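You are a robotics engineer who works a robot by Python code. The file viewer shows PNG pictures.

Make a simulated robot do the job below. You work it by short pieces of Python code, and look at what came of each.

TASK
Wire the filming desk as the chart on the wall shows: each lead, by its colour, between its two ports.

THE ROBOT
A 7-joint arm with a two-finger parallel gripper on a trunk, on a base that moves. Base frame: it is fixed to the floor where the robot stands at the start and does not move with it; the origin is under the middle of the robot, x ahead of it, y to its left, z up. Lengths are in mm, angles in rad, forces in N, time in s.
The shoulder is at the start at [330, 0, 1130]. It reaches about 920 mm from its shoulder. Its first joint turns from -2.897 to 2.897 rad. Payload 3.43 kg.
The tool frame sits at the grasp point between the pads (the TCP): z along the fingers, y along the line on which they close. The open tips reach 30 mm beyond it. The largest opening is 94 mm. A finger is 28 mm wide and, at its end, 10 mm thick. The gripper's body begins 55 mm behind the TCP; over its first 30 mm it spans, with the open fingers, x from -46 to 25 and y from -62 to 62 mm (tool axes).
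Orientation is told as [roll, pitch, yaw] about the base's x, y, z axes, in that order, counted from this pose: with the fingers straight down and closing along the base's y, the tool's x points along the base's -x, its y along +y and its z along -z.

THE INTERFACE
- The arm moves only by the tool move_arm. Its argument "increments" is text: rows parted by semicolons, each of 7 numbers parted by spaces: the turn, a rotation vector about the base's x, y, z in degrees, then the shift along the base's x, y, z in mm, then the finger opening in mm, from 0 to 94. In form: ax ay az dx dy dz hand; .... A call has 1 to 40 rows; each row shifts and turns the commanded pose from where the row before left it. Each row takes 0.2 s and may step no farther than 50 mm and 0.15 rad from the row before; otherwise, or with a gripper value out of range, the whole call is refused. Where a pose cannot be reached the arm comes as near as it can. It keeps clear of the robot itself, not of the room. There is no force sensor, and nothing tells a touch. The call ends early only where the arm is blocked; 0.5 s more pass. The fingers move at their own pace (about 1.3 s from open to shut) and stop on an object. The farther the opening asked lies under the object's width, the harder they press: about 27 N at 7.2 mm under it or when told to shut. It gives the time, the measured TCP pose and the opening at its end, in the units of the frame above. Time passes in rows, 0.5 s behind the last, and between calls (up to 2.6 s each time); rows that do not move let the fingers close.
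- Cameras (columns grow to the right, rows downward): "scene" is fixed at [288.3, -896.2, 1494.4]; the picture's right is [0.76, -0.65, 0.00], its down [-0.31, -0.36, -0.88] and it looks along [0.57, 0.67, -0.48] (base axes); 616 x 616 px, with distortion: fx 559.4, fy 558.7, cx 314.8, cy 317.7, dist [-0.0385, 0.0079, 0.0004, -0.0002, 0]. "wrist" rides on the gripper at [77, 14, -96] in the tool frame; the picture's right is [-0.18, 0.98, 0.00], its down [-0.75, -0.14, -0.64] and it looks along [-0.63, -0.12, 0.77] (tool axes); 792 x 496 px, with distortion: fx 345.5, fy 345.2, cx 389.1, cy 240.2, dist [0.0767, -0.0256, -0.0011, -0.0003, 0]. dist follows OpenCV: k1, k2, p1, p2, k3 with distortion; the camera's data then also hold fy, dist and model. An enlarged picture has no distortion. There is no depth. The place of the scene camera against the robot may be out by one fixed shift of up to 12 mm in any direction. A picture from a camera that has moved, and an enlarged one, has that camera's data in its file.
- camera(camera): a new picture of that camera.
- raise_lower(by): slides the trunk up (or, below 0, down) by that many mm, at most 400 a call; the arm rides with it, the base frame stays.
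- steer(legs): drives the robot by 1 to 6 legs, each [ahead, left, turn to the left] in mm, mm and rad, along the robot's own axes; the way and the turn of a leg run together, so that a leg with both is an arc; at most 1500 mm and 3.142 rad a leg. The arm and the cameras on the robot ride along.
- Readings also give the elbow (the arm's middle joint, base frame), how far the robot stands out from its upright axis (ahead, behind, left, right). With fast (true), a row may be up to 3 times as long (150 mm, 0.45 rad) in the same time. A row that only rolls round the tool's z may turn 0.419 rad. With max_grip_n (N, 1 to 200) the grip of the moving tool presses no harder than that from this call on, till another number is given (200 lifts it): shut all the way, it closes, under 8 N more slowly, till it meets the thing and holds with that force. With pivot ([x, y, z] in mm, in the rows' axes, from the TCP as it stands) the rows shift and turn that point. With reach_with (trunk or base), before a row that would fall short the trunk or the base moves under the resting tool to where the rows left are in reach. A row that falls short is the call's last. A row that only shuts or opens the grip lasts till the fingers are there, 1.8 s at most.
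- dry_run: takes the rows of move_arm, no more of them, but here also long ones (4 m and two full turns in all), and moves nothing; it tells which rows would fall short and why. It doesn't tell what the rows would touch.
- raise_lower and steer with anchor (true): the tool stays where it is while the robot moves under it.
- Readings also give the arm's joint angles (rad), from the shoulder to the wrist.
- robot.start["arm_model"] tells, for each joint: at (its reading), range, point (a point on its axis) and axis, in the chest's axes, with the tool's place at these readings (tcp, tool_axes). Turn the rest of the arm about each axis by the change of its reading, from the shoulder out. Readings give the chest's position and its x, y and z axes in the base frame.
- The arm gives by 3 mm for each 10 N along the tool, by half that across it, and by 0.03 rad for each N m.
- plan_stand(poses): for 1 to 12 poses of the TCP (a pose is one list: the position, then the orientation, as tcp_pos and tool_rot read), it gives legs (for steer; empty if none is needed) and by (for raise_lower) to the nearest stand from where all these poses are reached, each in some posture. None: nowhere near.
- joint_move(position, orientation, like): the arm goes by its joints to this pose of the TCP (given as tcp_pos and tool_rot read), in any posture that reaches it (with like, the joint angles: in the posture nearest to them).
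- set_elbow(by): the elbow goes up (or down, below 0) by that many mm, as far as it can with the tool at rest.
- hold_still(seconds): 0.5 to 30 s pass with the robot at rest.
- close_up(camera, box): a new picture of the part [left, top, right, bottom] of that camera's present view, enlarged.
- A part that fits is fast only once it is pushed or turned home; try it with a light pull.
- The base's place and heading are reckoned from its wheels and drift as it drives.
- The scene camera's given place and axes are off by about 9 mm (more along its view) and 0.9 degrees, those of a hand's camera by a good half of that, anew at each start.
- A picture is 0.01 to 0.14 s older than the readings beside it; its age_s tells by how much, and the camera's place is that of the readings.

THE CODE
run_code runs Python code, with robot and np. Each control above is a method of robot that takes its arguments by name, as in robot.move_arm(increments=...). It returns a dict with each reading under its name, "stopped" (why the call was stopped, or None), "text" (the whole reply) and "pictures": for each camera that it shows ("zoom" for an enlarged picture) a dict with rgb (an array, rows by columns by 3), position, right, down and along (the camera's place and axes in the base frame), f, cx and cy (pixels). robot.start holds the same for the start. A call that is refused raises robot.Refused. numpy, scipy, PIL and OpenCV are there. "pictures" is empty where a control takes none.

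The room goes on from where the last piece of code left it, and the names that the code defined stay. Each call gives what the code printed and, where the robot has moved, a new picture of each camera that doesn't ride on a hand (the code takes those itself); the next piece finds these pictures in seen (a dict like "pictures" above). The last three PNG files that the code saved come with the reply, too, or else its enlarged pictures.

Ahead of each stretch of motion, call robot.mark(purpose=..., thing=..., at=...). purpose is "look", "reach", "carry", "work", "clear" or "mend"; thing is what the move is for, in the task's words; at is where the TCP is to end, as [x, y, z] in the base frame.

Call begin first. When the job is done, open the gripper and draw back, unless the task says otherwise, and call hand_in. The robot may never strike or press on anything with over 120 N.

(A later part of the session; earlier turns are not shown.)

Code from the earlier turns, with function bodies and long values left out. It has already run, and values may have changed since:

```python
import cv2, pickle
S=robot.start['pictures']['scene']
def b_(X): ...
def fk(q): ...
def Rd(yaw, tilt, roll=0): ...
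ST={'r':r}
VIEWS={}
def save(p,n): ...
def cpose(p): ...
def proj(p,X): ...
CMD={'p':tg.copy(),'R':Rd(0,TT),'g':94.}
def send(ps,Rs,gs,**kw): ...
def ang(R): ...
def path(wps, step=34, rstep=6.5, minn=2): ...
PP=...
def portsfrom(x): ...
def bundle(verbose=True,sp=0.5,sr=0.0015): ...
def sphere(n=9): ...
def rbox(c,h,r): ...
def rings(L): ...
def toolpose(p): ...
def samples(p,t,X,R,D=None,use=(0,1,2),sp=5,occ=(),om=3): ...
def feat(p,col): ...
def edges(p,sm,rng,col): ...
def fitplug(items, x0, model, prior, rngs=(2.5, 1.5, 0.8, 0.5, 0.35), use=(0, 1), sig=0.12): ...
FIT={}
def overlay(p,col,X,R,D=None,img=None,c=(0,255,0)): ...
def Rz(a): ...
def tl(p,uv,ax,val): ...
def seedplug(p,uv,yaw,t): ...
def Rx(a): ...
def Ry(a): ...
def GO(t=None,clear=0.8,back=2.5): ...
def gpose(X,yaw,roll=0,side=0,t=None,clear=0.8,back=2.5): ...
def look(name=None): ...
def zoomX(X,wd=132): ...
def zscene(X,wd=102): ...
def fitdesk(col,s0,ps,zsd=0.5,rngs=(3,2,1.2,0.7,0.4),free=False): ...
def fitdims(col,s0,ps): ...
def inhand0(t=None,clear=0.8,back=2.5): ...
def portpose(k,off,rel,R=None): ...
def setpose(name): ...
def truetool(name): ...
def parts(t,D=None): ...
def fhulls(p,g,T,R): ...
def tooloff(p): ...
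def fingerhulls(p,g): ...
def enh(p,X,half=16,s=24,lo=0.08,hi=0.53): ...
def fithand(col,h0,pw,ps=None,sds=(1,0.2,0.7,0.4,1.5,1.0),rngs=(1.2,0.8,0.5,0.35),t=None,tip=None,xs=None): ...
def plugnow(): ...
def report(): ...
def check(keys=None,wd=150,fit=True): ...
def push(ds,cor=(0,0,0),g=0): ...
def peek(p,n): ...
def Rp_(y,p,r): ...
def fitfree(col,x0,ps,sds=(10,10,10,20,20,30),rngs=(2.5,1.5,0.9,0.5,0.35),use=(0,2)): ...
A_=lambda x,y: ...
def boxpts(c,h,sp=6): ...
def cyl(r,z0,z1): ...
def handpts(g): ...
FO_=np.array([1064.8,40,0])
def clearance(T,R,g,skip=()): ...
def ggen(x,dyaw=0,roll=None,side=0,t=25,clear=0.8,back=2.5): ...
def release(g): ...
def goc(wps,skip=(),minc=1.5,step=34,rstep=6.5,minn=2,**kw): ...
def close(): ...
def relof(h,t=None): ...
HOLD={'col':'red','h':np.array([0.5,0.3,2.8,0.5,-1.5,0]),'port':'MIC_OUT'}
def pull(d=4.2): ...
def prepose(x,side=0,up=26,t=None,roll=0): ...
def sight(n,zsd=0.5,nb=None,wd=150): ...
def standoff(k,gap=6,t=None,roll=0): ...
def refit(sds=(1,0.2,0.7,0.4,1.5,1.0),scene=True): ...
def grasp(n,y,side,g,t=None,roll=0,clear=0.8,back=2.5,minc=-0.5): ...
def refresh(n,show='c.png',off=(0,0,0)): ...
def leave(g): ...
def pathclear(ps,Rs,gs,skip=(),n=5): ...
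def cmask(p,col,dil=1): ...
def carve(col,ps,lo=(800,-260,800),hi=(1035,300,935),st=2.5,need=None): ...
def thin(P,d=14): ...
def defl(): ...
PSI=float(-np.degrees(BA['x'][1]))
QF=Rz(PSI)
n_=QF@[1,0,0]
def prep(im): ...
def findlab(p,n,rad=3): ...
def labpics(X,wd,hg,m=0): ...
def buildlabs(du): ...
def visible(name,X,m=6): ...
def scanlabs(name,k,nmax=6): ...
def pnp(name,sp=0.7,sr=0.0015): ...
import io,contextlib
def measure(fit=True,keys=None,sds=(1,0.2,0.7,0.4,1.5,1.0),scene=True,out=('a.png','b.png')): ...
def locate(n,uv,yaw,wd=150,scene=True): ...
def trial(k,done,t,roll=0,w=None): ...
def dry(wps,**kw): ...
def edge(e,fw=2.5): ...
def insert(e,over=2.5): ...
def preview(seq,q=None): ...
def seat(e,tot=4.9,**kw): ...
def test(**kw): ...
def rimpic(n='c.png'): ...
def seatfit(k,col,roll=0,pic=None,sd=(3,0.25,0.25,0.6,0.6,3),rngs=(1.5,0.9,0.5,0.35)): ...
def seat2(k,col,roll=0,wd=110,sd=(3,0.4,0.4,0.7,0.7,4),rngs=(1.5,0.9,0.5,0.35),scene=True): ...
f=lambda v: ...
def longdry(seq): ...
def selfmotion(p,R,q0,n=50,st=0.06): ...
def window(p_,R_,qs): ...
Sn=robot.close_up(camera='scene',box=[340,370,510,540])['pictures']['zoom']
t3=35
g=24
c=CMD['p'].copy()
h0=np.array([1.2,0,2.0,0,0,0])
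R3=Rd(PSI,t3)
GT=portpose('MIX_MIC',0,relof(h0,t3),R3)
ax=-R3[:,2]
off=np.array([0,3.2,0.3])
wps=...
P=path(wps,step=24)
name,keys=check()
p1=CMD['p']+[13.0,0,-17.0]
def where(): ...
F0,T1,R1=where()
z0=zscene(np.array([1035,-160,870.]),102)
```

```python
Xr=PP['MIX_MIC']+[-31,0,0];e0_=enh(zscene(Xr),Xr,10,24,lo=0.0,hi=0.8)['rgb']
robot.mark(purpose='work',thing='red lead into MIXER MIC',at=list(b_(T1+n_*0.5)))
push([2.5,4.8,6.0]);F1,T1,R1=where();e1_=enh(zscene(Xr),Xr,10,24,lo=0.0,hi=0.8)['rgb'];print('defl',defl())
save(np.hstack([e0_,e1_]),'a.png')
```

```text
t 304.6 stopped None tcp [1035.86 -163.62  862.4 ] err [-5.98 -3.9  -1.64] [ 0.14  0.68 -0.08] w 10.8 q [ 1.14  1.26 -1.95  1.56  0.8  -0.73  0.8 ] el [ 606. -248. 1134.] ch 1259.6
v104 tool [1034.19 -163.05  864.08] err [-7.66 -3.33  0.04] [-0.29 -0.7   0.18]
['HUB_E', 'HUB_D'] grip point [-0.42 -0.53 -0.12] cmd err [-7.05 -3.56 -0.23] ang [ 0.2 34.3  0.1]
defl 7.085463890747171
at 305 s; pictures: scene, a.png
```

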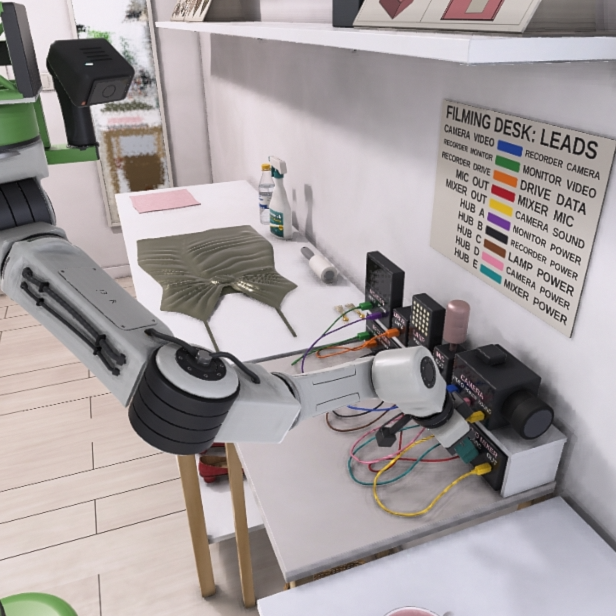

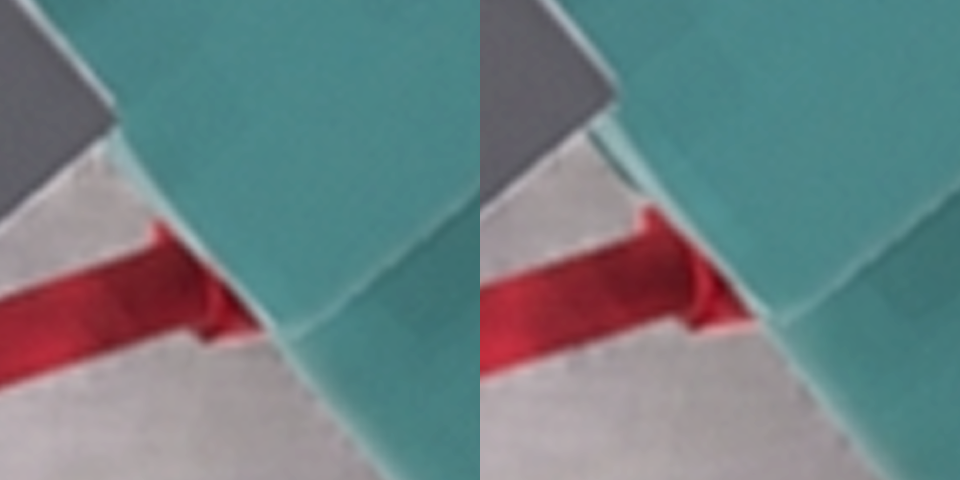

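```python
pull(8.2);F2,T1,R1=where();print('defl',defl());e2_=enh(zscene(Xr),Xr,10,24,lo=0.0,hi=0.8)['rgb']
im=np.hstack([e0_,e1_,e2_]).copy()
for i in range(3): cv2.line(im,(480*i+205,200),(480*i+205,380),(0,255,0),1);cv2.line(im,(480*i+150,343),(480*i+280,343),(0,255,0),1)
save(im,'a.png')
```

```text
t 305.4 stopped None tcp [1035.48 -163.43  861.9 ] err [ 1.83 -3.65 -2.14] [-0.05  0.05 -0.21] w 10.8 q [ 1.15  1.25 -1.94  1.57  0.77 -0.73  0.81] el [ 601. -246. 1131.] ch 1258.4
v105 tool [1035.32 -162.93  862.76] err [ 1.68 -3.15 -1.28] [-0.23 -0.   -0.04]
['HUB_E', 'HUB_D'] grip point [ 0.2  -0.23 -0.37] cmd err [ 1.44 -3.16 -0.88] ang [ 0.3  35.01 -0.07]
defl -1.4139984897092621
at 305 s; pictures: scene, a.png
```

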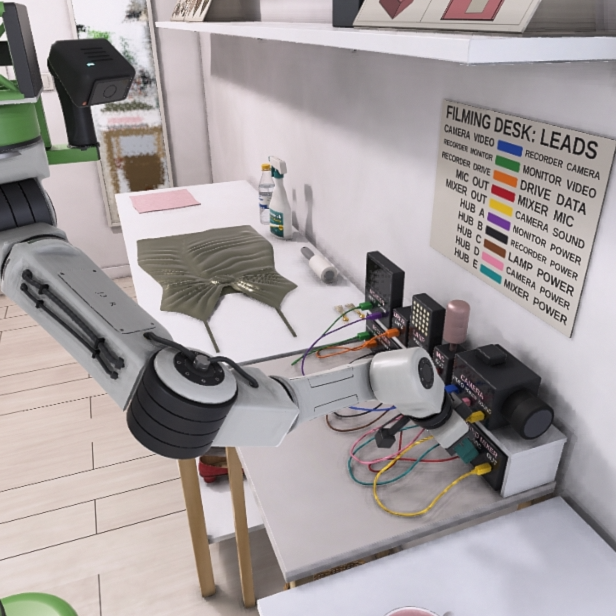

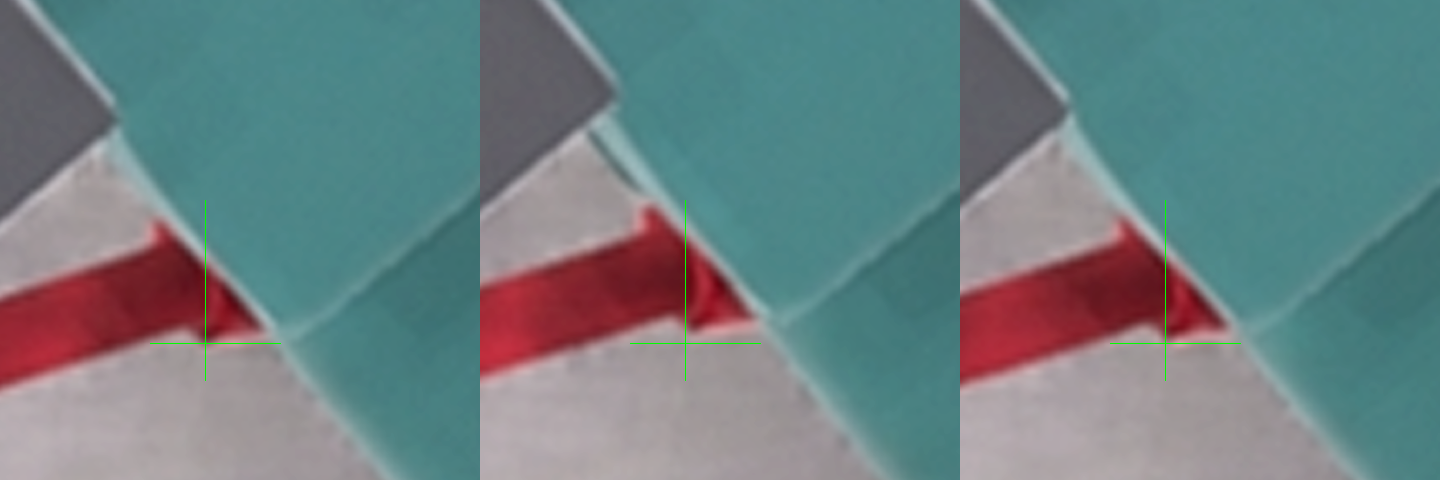

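```python
c=CMD['p']+n_*2.2
for F in [(800,-170,1010),(770,-175,1000),(760,-200,990)]:
    F=np.array(F,float);R_=Rd(PSI,28);pts=np.vstack([F+P@R_.T for P in handpts(60).values()]);uv=proj(S,pts);print(F,uv.min(0).round(),uv.max(0).round())
print({k:proj(S,PP[k]+[-33,0,0]).round().tolist() for k in ['MON_VIDEO','REC_MON','REC_DRIVE','REC_POWER','HUB_A']})
F=np.array([790,-175,1000.])
wps=[(c+ax*30,(PSI,t3),24),(c+ax*105+[0,1,0],(PSI,t3),24),(np.array([900,-163,990.]),(PSI,32),40),(F,(PSI,28),60)]
P=path(wps);pathclear(*P,skip=('MIX_MIC',));dry(wps);print(preview(list(zip(P[0],P[1])))[[0,4,8,-1]])
```

```text
[ 800. -170. 1010.] [199. 247.] [360. 444.]
[ 770. -175. 1000.] [175. 260.] [341. 457.]
[ 760. -200.  990.] [170. 278.] [341. 477.]
{'MON_VIDEO': [357.0, 308.0], 'REC_MON': [355.0, 337.0], 'REC_DRIVE': [362.0, 346.0], 'REC_POWER': [370.0, 354.0], 'HUB_A': [390.0, 377.0]}
clear [(10.6, 'tip', 'CAM_SOUND_r', 2), (10.7, 'tip', 'rack', 0), (10.8, 'fing', 'CAM_POWER_r', 1), (11.1, 'fing', 'CAM_SOUND_r', 1), (12.3, 'tip', 'CAM_POWER_r', 2)] of 11
every row is in reach
[[ 1.17  1.27 -1.94  1.62  0.77 -0.75  0.83]
 [ 1.4   1.43 -1.9   2.03  0.82 -0.92  0.9 ]
 [ 1.68  1.55 -1.93  2.38  0.9  -0.98  0.89]
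 [ 1.77  1.58 -1.95  2.45  0.9  -0.98  0.87]]
at 305 s; pictures: scene
```

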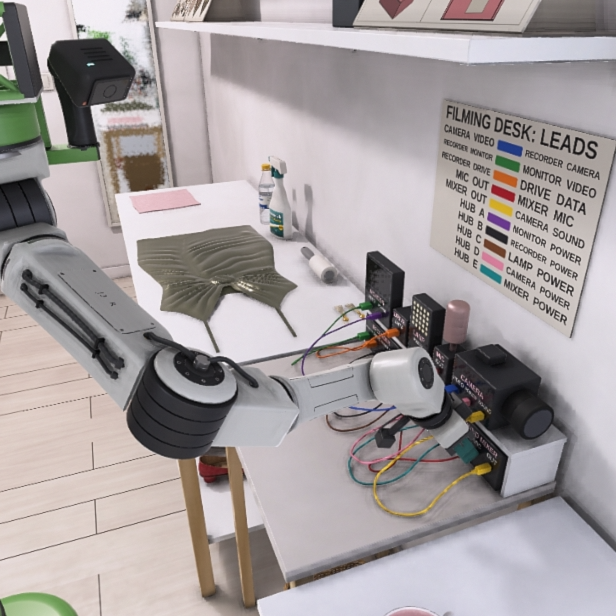

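```python
robot.mark(purpose='clear',thing='red lead at MIXER MIC',at=list(b_(F)))
send([c],[CMD['R']],[24]);goc(wps,skip=('MIX_MIC',))
CH={'blue':('CAM_VIDEO','REC_CAM'),'green':('REC_MON','MON_VIDEO'),'orange':('REC_DRIVE','DRIVE_DATA'),'red':('MIC_OUT','MIX_MIC'),'yellow':('MIX_OUT','CAM_SOUND'),'purple':('HUB_A','MON_POWER'),'black':('HUB_B','REC_POWER'),'brown':('HUB_C','LAMP_POWER'),'pink':('HUB_D','CAM_POWER'),'teal':('HUB_E','MIX_POWER')}
tiles=[]
for cc,ks in CH.items():
    for k in ks:
        d,im=seatfit(k,cc,roll=-24 if k=='HUB_D' else 0);t_=im[:360].copy();cv2.putText(t_,k,(5,24),0,0.8,(0,255,0),2);tiles.append(cv2.resize(t_,(352,288)))
save(np.vstack([np.hstack(tiles[i:i+4]) for i in range(0,20,4)]),'a.png')
save(robot.close_up(camera='scene',box=[275,250,560,535])['pictures']['zoom'],'b.png')
save(robot.close_up(camera='scene',box=[405,90,616,345])['pictures']['zoom'],'c.png')
```

```text
t 306.2 stopped None tcp [1035.36 -163.69  862.5 ] err [-0.49 -3.92 -1.54] [-0.09 -0.18 -0.07] w 23.9 q [ 1.15  1.25 -1.94  1.57  0.77 -0.73  0.81] el [ 601. -247. 1129.] ch 1258.5
clear [(7.0, 'tip', 'MIX_POWER', 0), (9.3, 'tip', 'rack', 0), (10.8, 'tip', 'CAM_SOUND_r', 2), (11.1, 'fing', 'CAM_POWER_r', 1), (11.4, 'fing', 'CAM_SOUND_r', 1)] of 11
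t 309.3 stopped None tcp [ 789.74 -177.03  998.1 ] err [-0.26 -2.03 -1.9 ] [0.25 0.1  0.01] w 63.2 q [ 1.77  1.58 -1.96  2.44  0.9  -0.96  0.86] el [ 385. -319. 1251.] ch 1261.2
CAM_VIDEO blue offset [0.09 0.21 0.23] ang [ 0.39  0.16 -0.89] rms 0.62 110
REC_CAM blue offset [0.14 0.11 0.15] ang [0.56 0.22 0.24] rms 0.63 93
REC_MON green offset [ 0.3   0.   -0.03] ang [ 0.1   0.33 -1.43] rms 0.51 83
MON_VIDEO green offset [ 0.31  0.   -0.06] ang [ 0.71  0.01 -1.08] rms 0.62 87
REC_DRIVE orange offset [0.26 0.07 0.1 ] ang [0.48 0.1  0.69] rms 0.77 84
DRIVE_DATA orange offset [0.09 0.06 0.12] ang [ 0.43 -0.13  1.15] rms 0.68 93
MIC_OUT red offset [ 0.14 -0.05 -0.09] ang [ 0.53 -0.59 -1.6 ] rms 0.57 108
MIX_MIC red offset [ 0.18  0.01 -0.07] ang [ 0.88 -0.22 -0.17] rms 0.47 114
MIX_OUT yellow offset [ 0.3  -0.12  0.06] ang [-0.26 -0.78 -2.71] rms 0.51 116
CAM_SOUND yellow offset [0.38 0.01 0.05] ang [-0.47 -0.76 -0.39] rms 0.57 116
HUB_A purple offset [ 0.19 -0.01  0.03] ang [ 0.04 -0.14  0.55] rms 0.52 95
MON_POWER purple offset [ 0.16 -0.02 -0.03] ang [ 0.44  0.03 -2.33] rms 0.62 89
HUB_B black offset [ 0.34  0.02 -0.03] ang [ -0.2   -0.39 -16.06] rms 1.02 94
REC_POWER black offset [0.1  0.08 0.06] ang [  0.06  -0.34 -14.48] rms 0.93 87
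HUB_C brown offset [ 0.26  0.03 -0.02] ang [ 0.58  0.16 -5.55] rms 0.74 98
LAMP_POWER brown offset [0.01 0.05 0.02] ang [ 0.99 -0.32 -1.84] rms 0.69 98
HUB_D pink offset [ 0.29 -0.    0.08] ang [ -0.49  -0.85 -22.55] rms 0.47 100
CAM_POWER pink offset [0.15 0.05 0.13] ang [-0.37 -0.71 -0.65] rms 0.64 112
HUB_E teal offset [0.1  0.09 0.16] ang [-0.08 -0.36  0.58] rms 0.74 104
MIX_POWER teal offset [ 0.15 -0.22 -0.08] ang [ 0.04 -0.46  0.57] rms 0.51 105
at 309 s; pictures: scene, a.png, b.png, c.png
```

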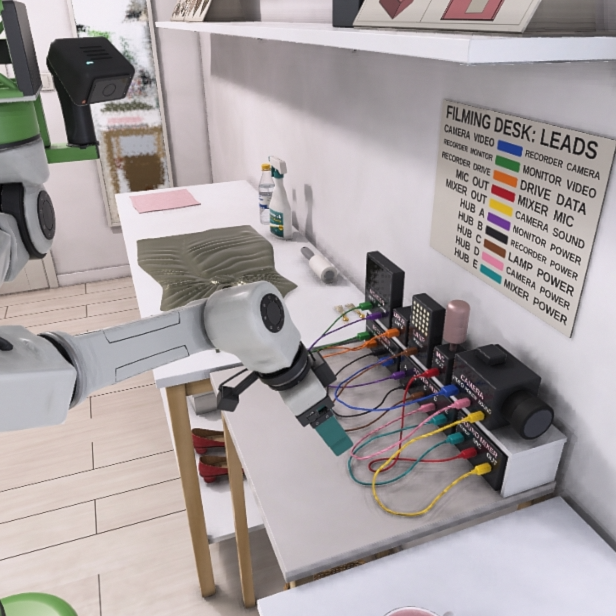

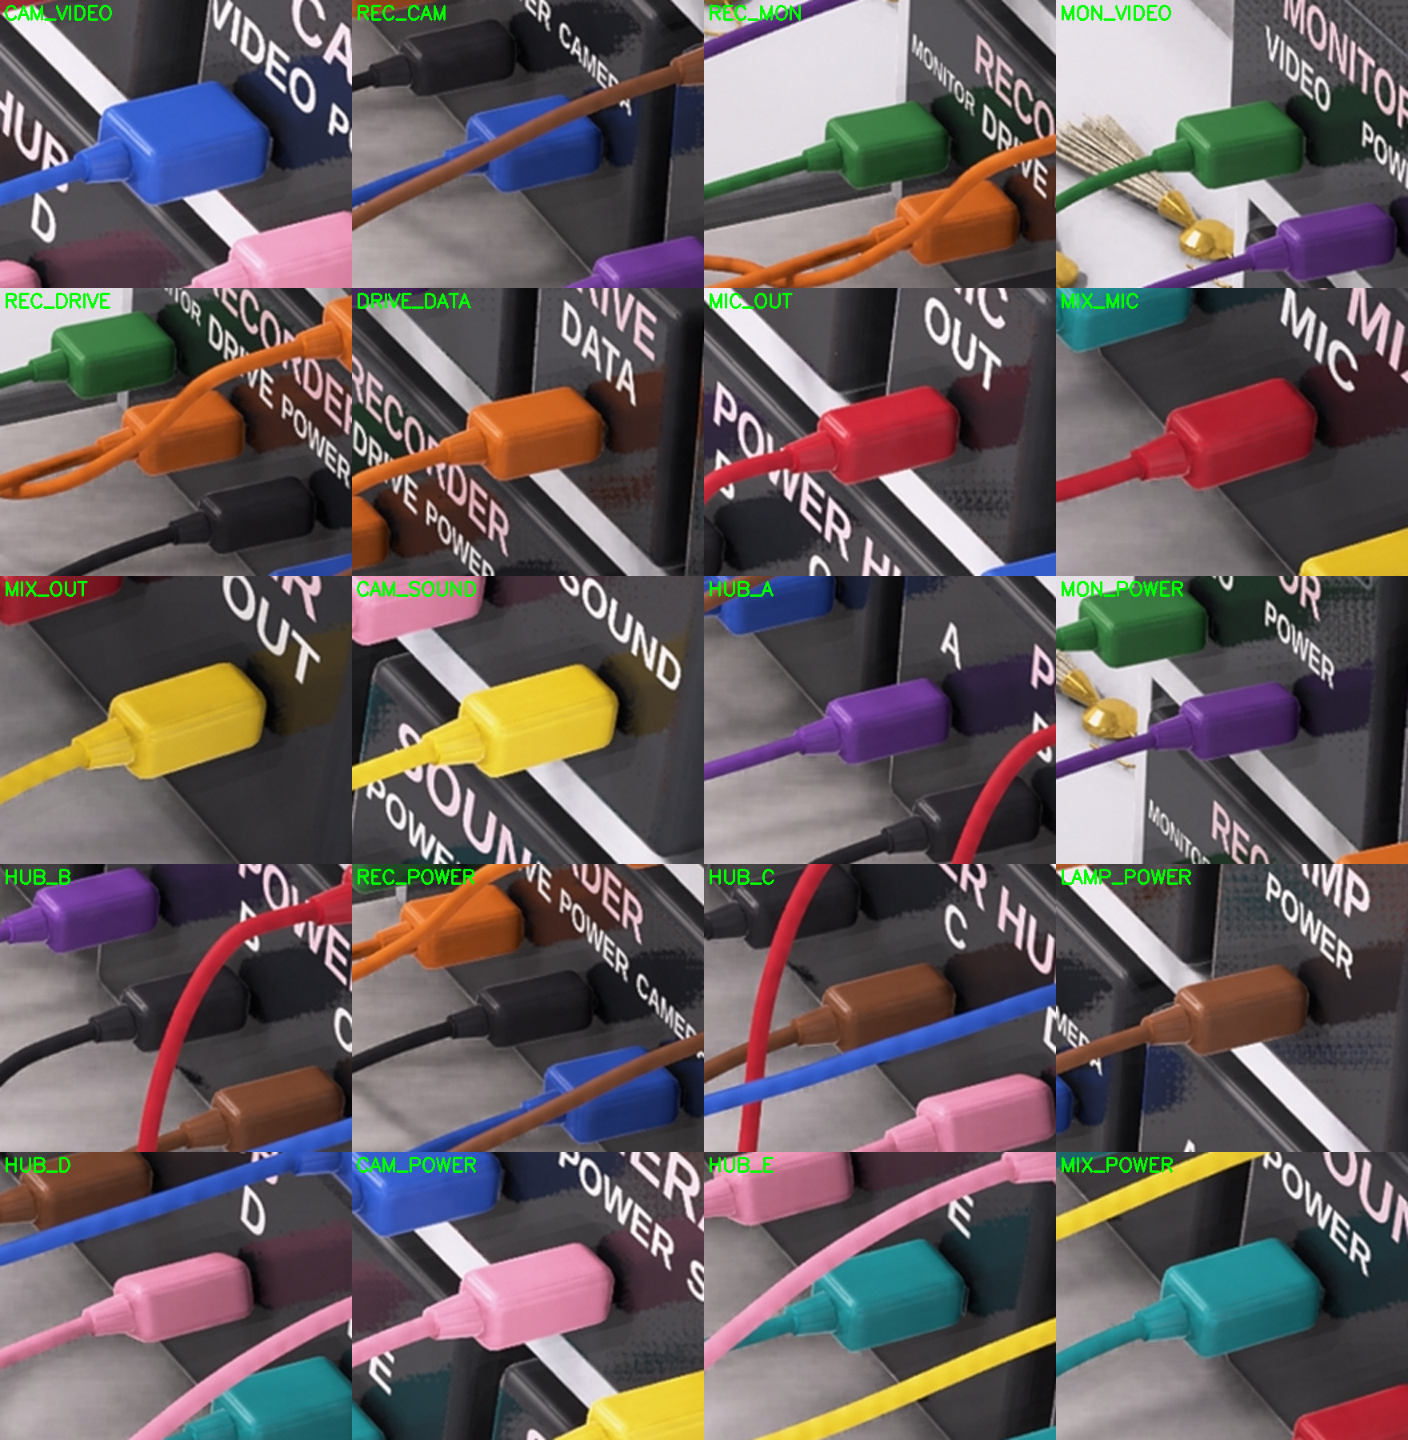

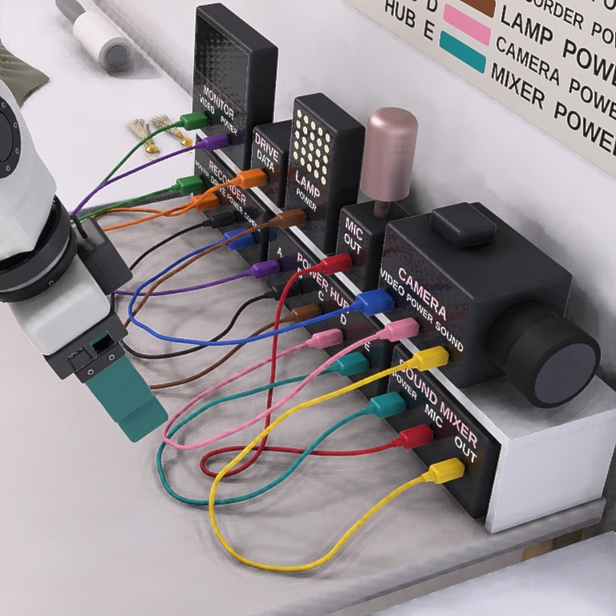

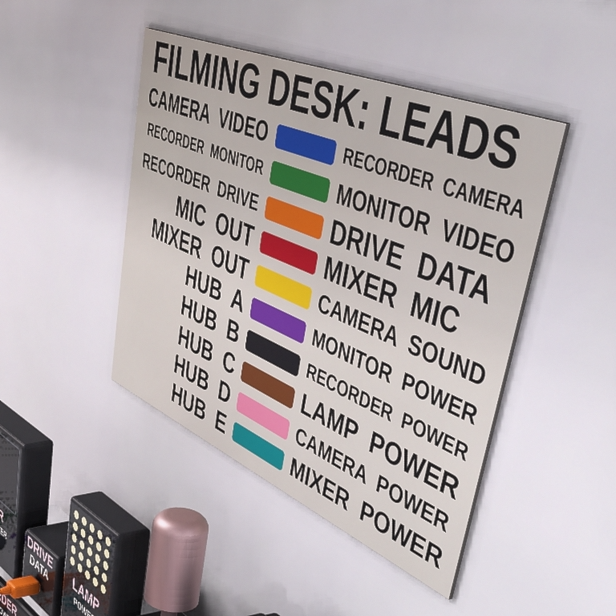

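```python
def seat3(k,col,wv,roll=0,usez=True):
    Xc=PP[k]+[-14,0,0];sz=zscene(Xc);ws=[]
    for v in wv:
        full=VIEWS[v]['full'];cands=[]
        for q in VIEWS[v]['z']:
            q['pose']=cpose(full);uv=proj(q,Xc);H,W_=q['rgb'].shape[:2]
            if 150<uv[0]<W_-150 and 120<uv[1]<H-120: cands.append(q)
        if cands and usez: w=cands[-1]
        else:
            uv=proj(full,Xc);C,Rc=cpose(full);Y=(Xc-C)@Rc;n0=Y[:2]/Y[2];fz=1400;N=500
            gx,gy=np.meshgrid(np.arange(N),np.arange(N));rays=np.stack([(gx-N/2)/fz+n0[0],(gy-N/2)/fz+n0[1],np.ones((N,N))],-1).reshape(-1,3)
            m=proj(full,C+(rays*100)@Rc.T).reshape(N,N,2).astype(np.float32)
            w={'rgb':cv2.remap(full['rgb'],m[...,0],m[...,1],cv2.INTER_CUBIC),'f':fz,'cx':N/2-n0[0]*fz,'cy':N/2-n0[1]*fz,'pose':(C,Rc),'position':full['position']}
        w['cur']=False;ws.append(w)
    with contextlib.redirect_stdout(io.StringIO()): x,ims=fitfree(col,np.r_[PP[k],PSI,0,roll],ws+[sz],sds=(3,0.4,0.4,0.7,0.7,4),rngs=(1.5,0.9,0.5,0.35))
    d=Rz(PSI).T@(x[:3]-PP[k]);print(k,col,wv,'offset',d,'rack frame %.2f'%(QF.T@(x[:3]-FO_))[0],'ang',x[3:]-[PSI,0,0],'rms %.2f'%FIT['rms'],FIT['n'])
    return cv2.resize(ims[0],(400,400))
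o=[seat3('LAMP_POWER','brown',['v101']),seat3('LAMP_POWER','brown',['v98']),seat3('HUB_C','brown',['v98']),seat3('DRIVE_DATA','orange',['v90']),seat3('DRIVE_DATA','orange',['v87']),seat3('REC_DRIVE','orange',['v69']),seat3('REC_POWER','black',['v69']),seat3('CAM_POWER','pink',['v81'])]
save(np.vstack([np.hstack(o[:4]),np.hstack(o[4:])]),'a.png')
ims=[]
for k,cc in [('LAMP_POWER','brown'),('HUB_C','brown'),('DRIVE_DATA','orange'),('CAM_VIDEO','blue')]:
    q=enh(zscene(PP[k]+[-16,0,0]),PP[k]+[-16,0,0],24,18,lo=0.03,hi=0.75);ims.append(overlay(q,cc,PP[k]+n_*0.28,Rz(PSI))[170:690])
save(np.vstack([np.hstack(ims[:2]),np.hstack(ims[2:])]),'b.png')
```

```text
LAMP_POWER brown ['v101'] offset [ 0.03 -0.12  0.11] rack frame 0.03 ang [ 0.77 -0.37 -4.02] rms 0.48 245
LAMP_POWER brown ['v98'] offset [ 0.01 -0.25  0.22] rack frame 0.01 ang [ 0.91 -0.14 -0.99] rms 0.58 192
HUB_C brown ['v98'] offset [ 0.42  0.19 -0.31] rack frame 0.52 ang [0.49 0.33 0.46] rms 0.61 198
DRIVE_DATA orange ['v90'] offset [0.2 0.1 0.1] rack frame 0.13 ang [ 0.11 -0.26  1.15] rms 0.54 185
DRIVE_DATA orange ['v87'] offset [ 0.1  -0.11  0.24] rack frame 0.02 ang [-0.27 -0.59  0.77] rms 0.60 196
REC_DRIVE orange ['v69'] offset [0.27 0.21 0.03] rack frame 0.35 ang [ 0.29 -0.14  0.92] rms 0.65 211
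REC_POWER black ['v69'] offset [ 0.34  0.28 -0.05] rack frame 0.43 ang [  0.48   0.   -11.86] rms 0.68 216
CAM_POWER pink ['v81'] offset [0.18 0.02 0.16] rack frame 0.15 ang [-0.44 -0.67 -0.58] rms 0.56 199
at 309 s; pictures: a.png, b.png
```

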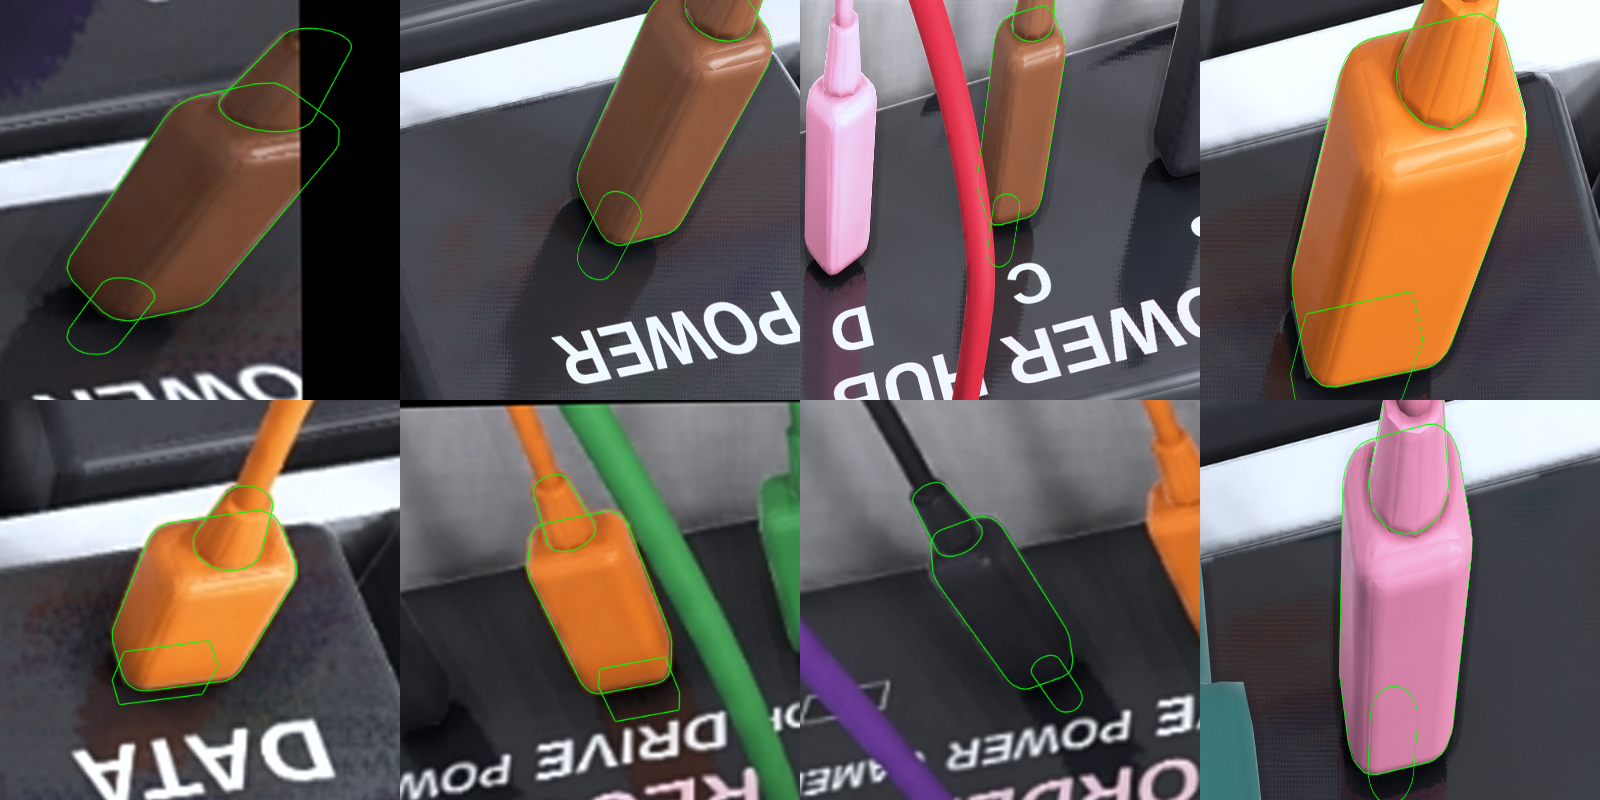

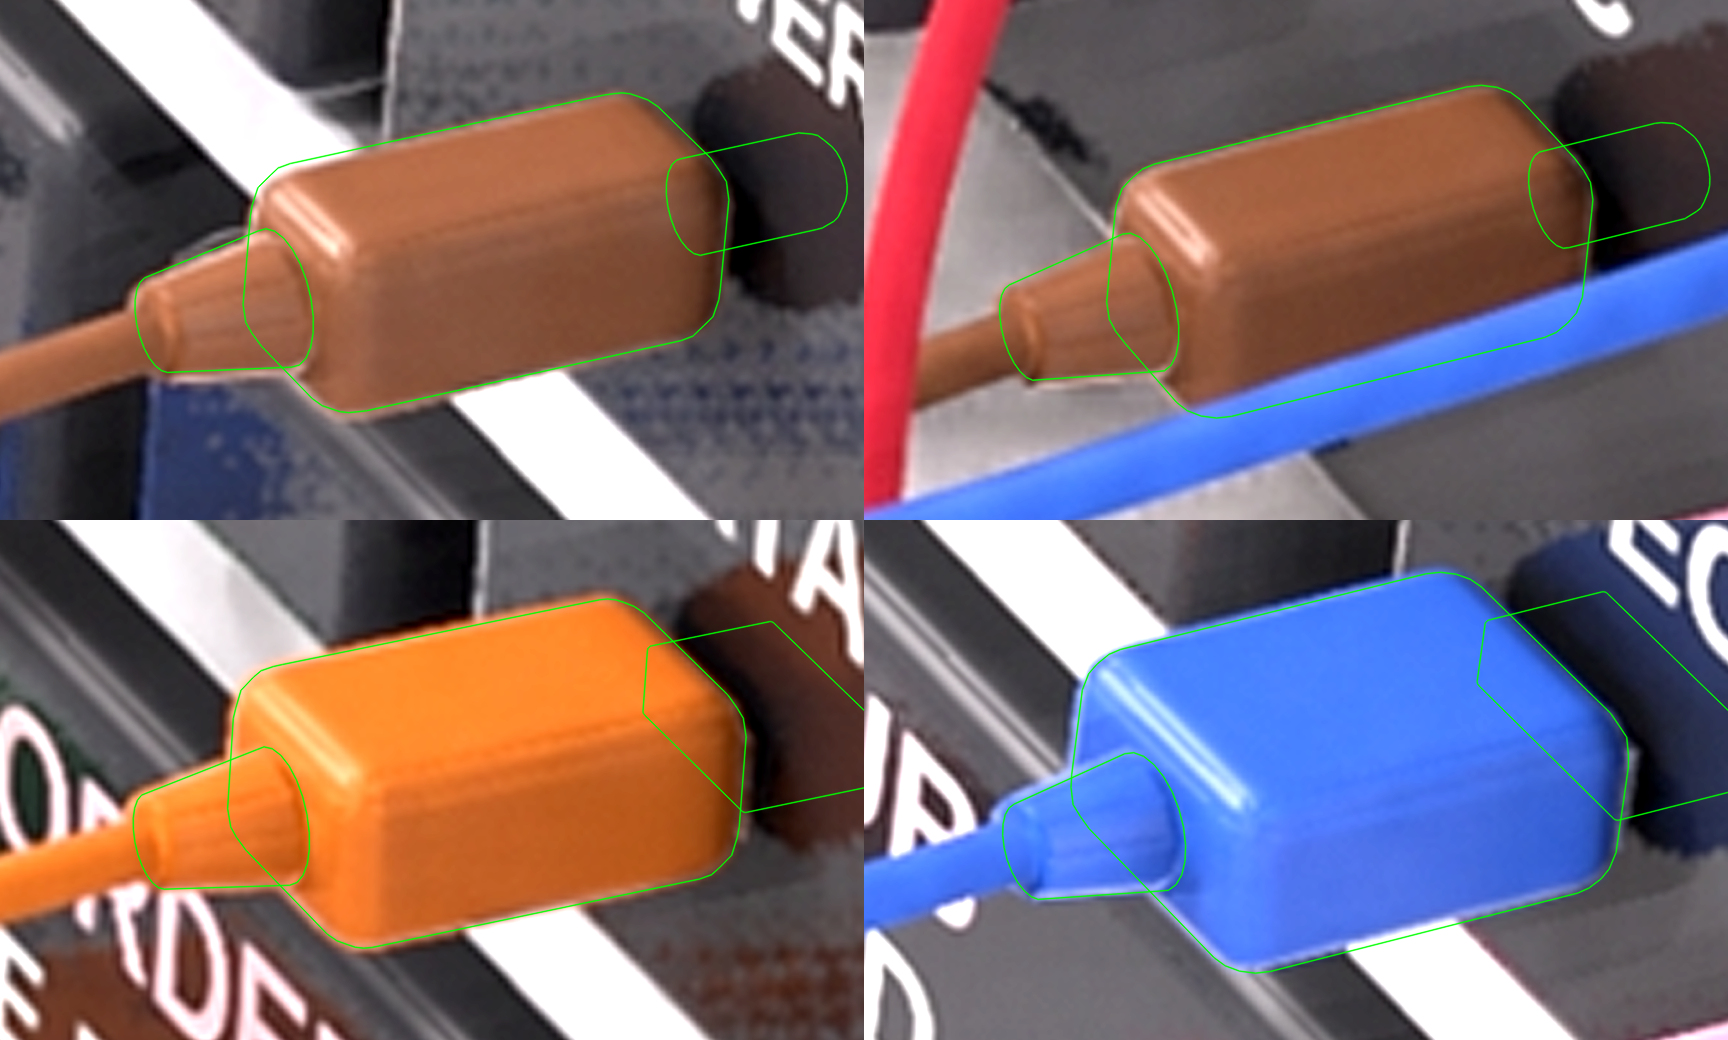

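```python
s0_=robot.start['pictures']['scene']['rgb'];s1_=robot.camera(camera='scene')['pictures']['scene']['rgb']
d=np.clip(cv2.GaussianBlur(cv2.absdiff(s0_,s1_),(3,3),0).astype(int)*4,0,255).astype(np.uint8)
save(np.hstack([s0_,s1_,d]),'a.png')
save(robot.camera(camera='wrist')['pictures']['wrist']['rgb'],'b.png')
```

```text
at 309 s; pictures: a.png, b.png
```

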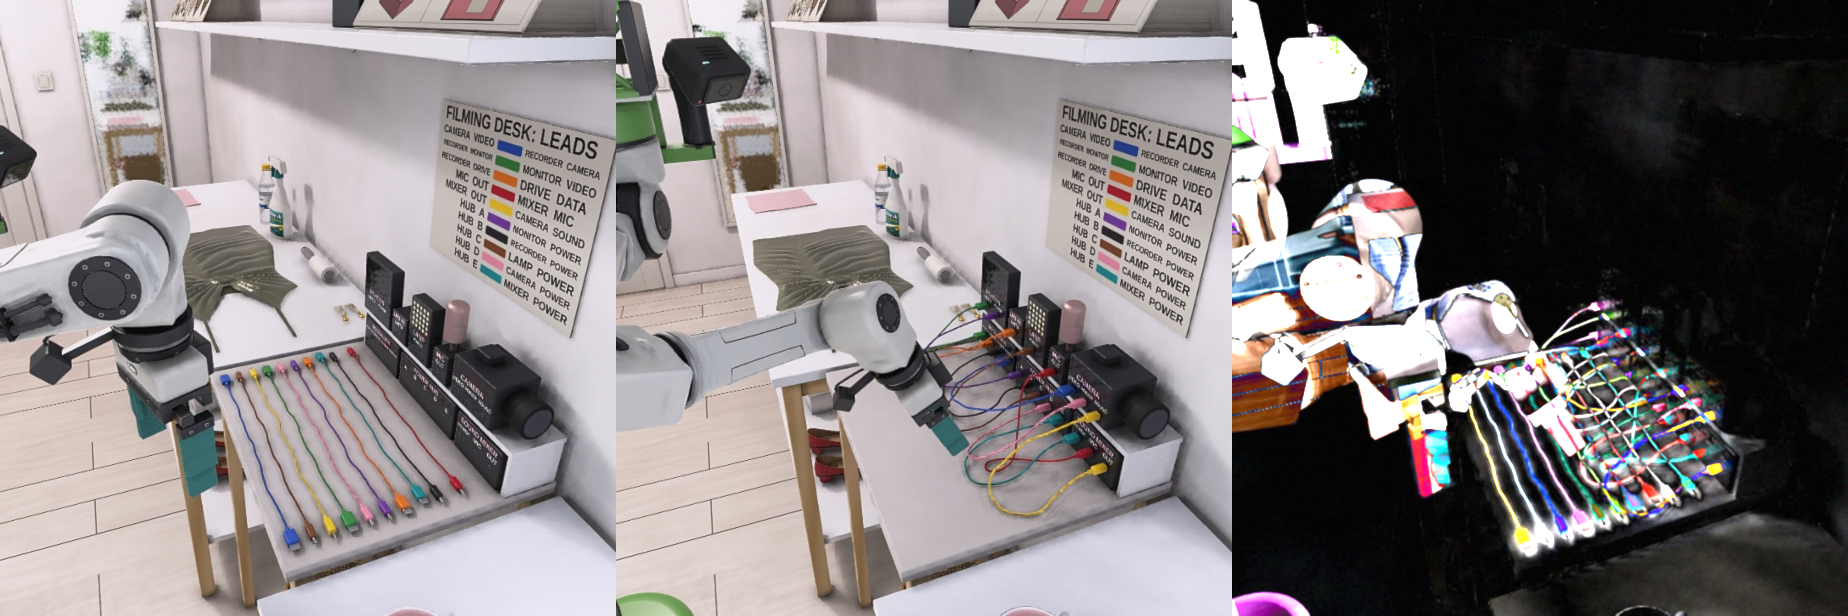

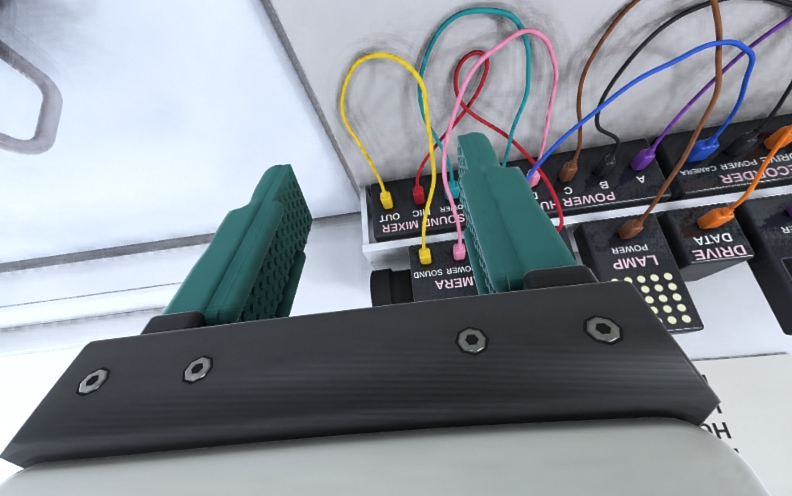

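```python
a_=s0_[590:616,365:460];b2=s1_[590:616,365:460]
print(cv2.phaseCorrelate(a_.mean(2),b2.mean(2)),a_.mean(),b2.mean())
save(np.vstack([cv2.resize(i,None,fx=10,fy=10,interpolation=cv2.INTER_CUBIC) for i in (a_,b2)]),'a.png')
```

```text
((-0.1267704276503565, 1.9593291943411), 0.4816279405193787) 218.7187584345479 208.21943319838056
at 309 s; pictures: a.png
```

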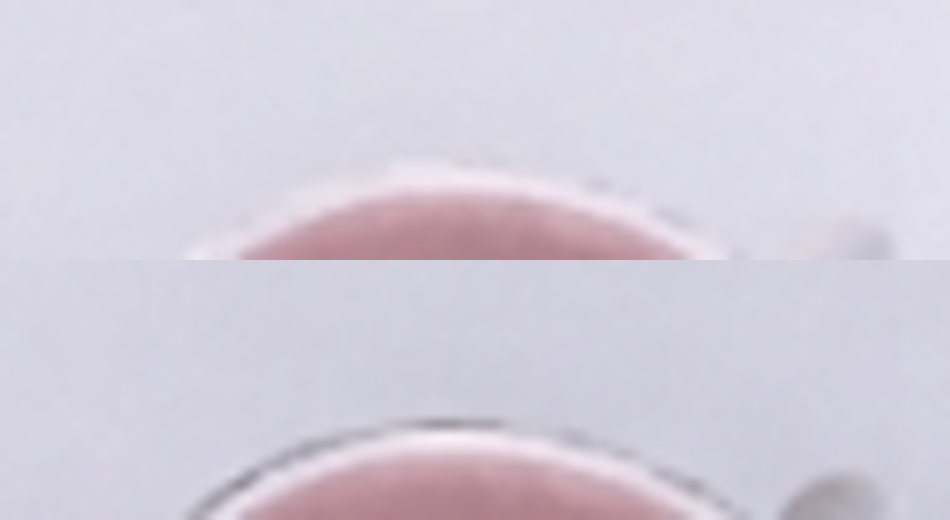

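Request:
hand_in()

```text
Handed in.
```

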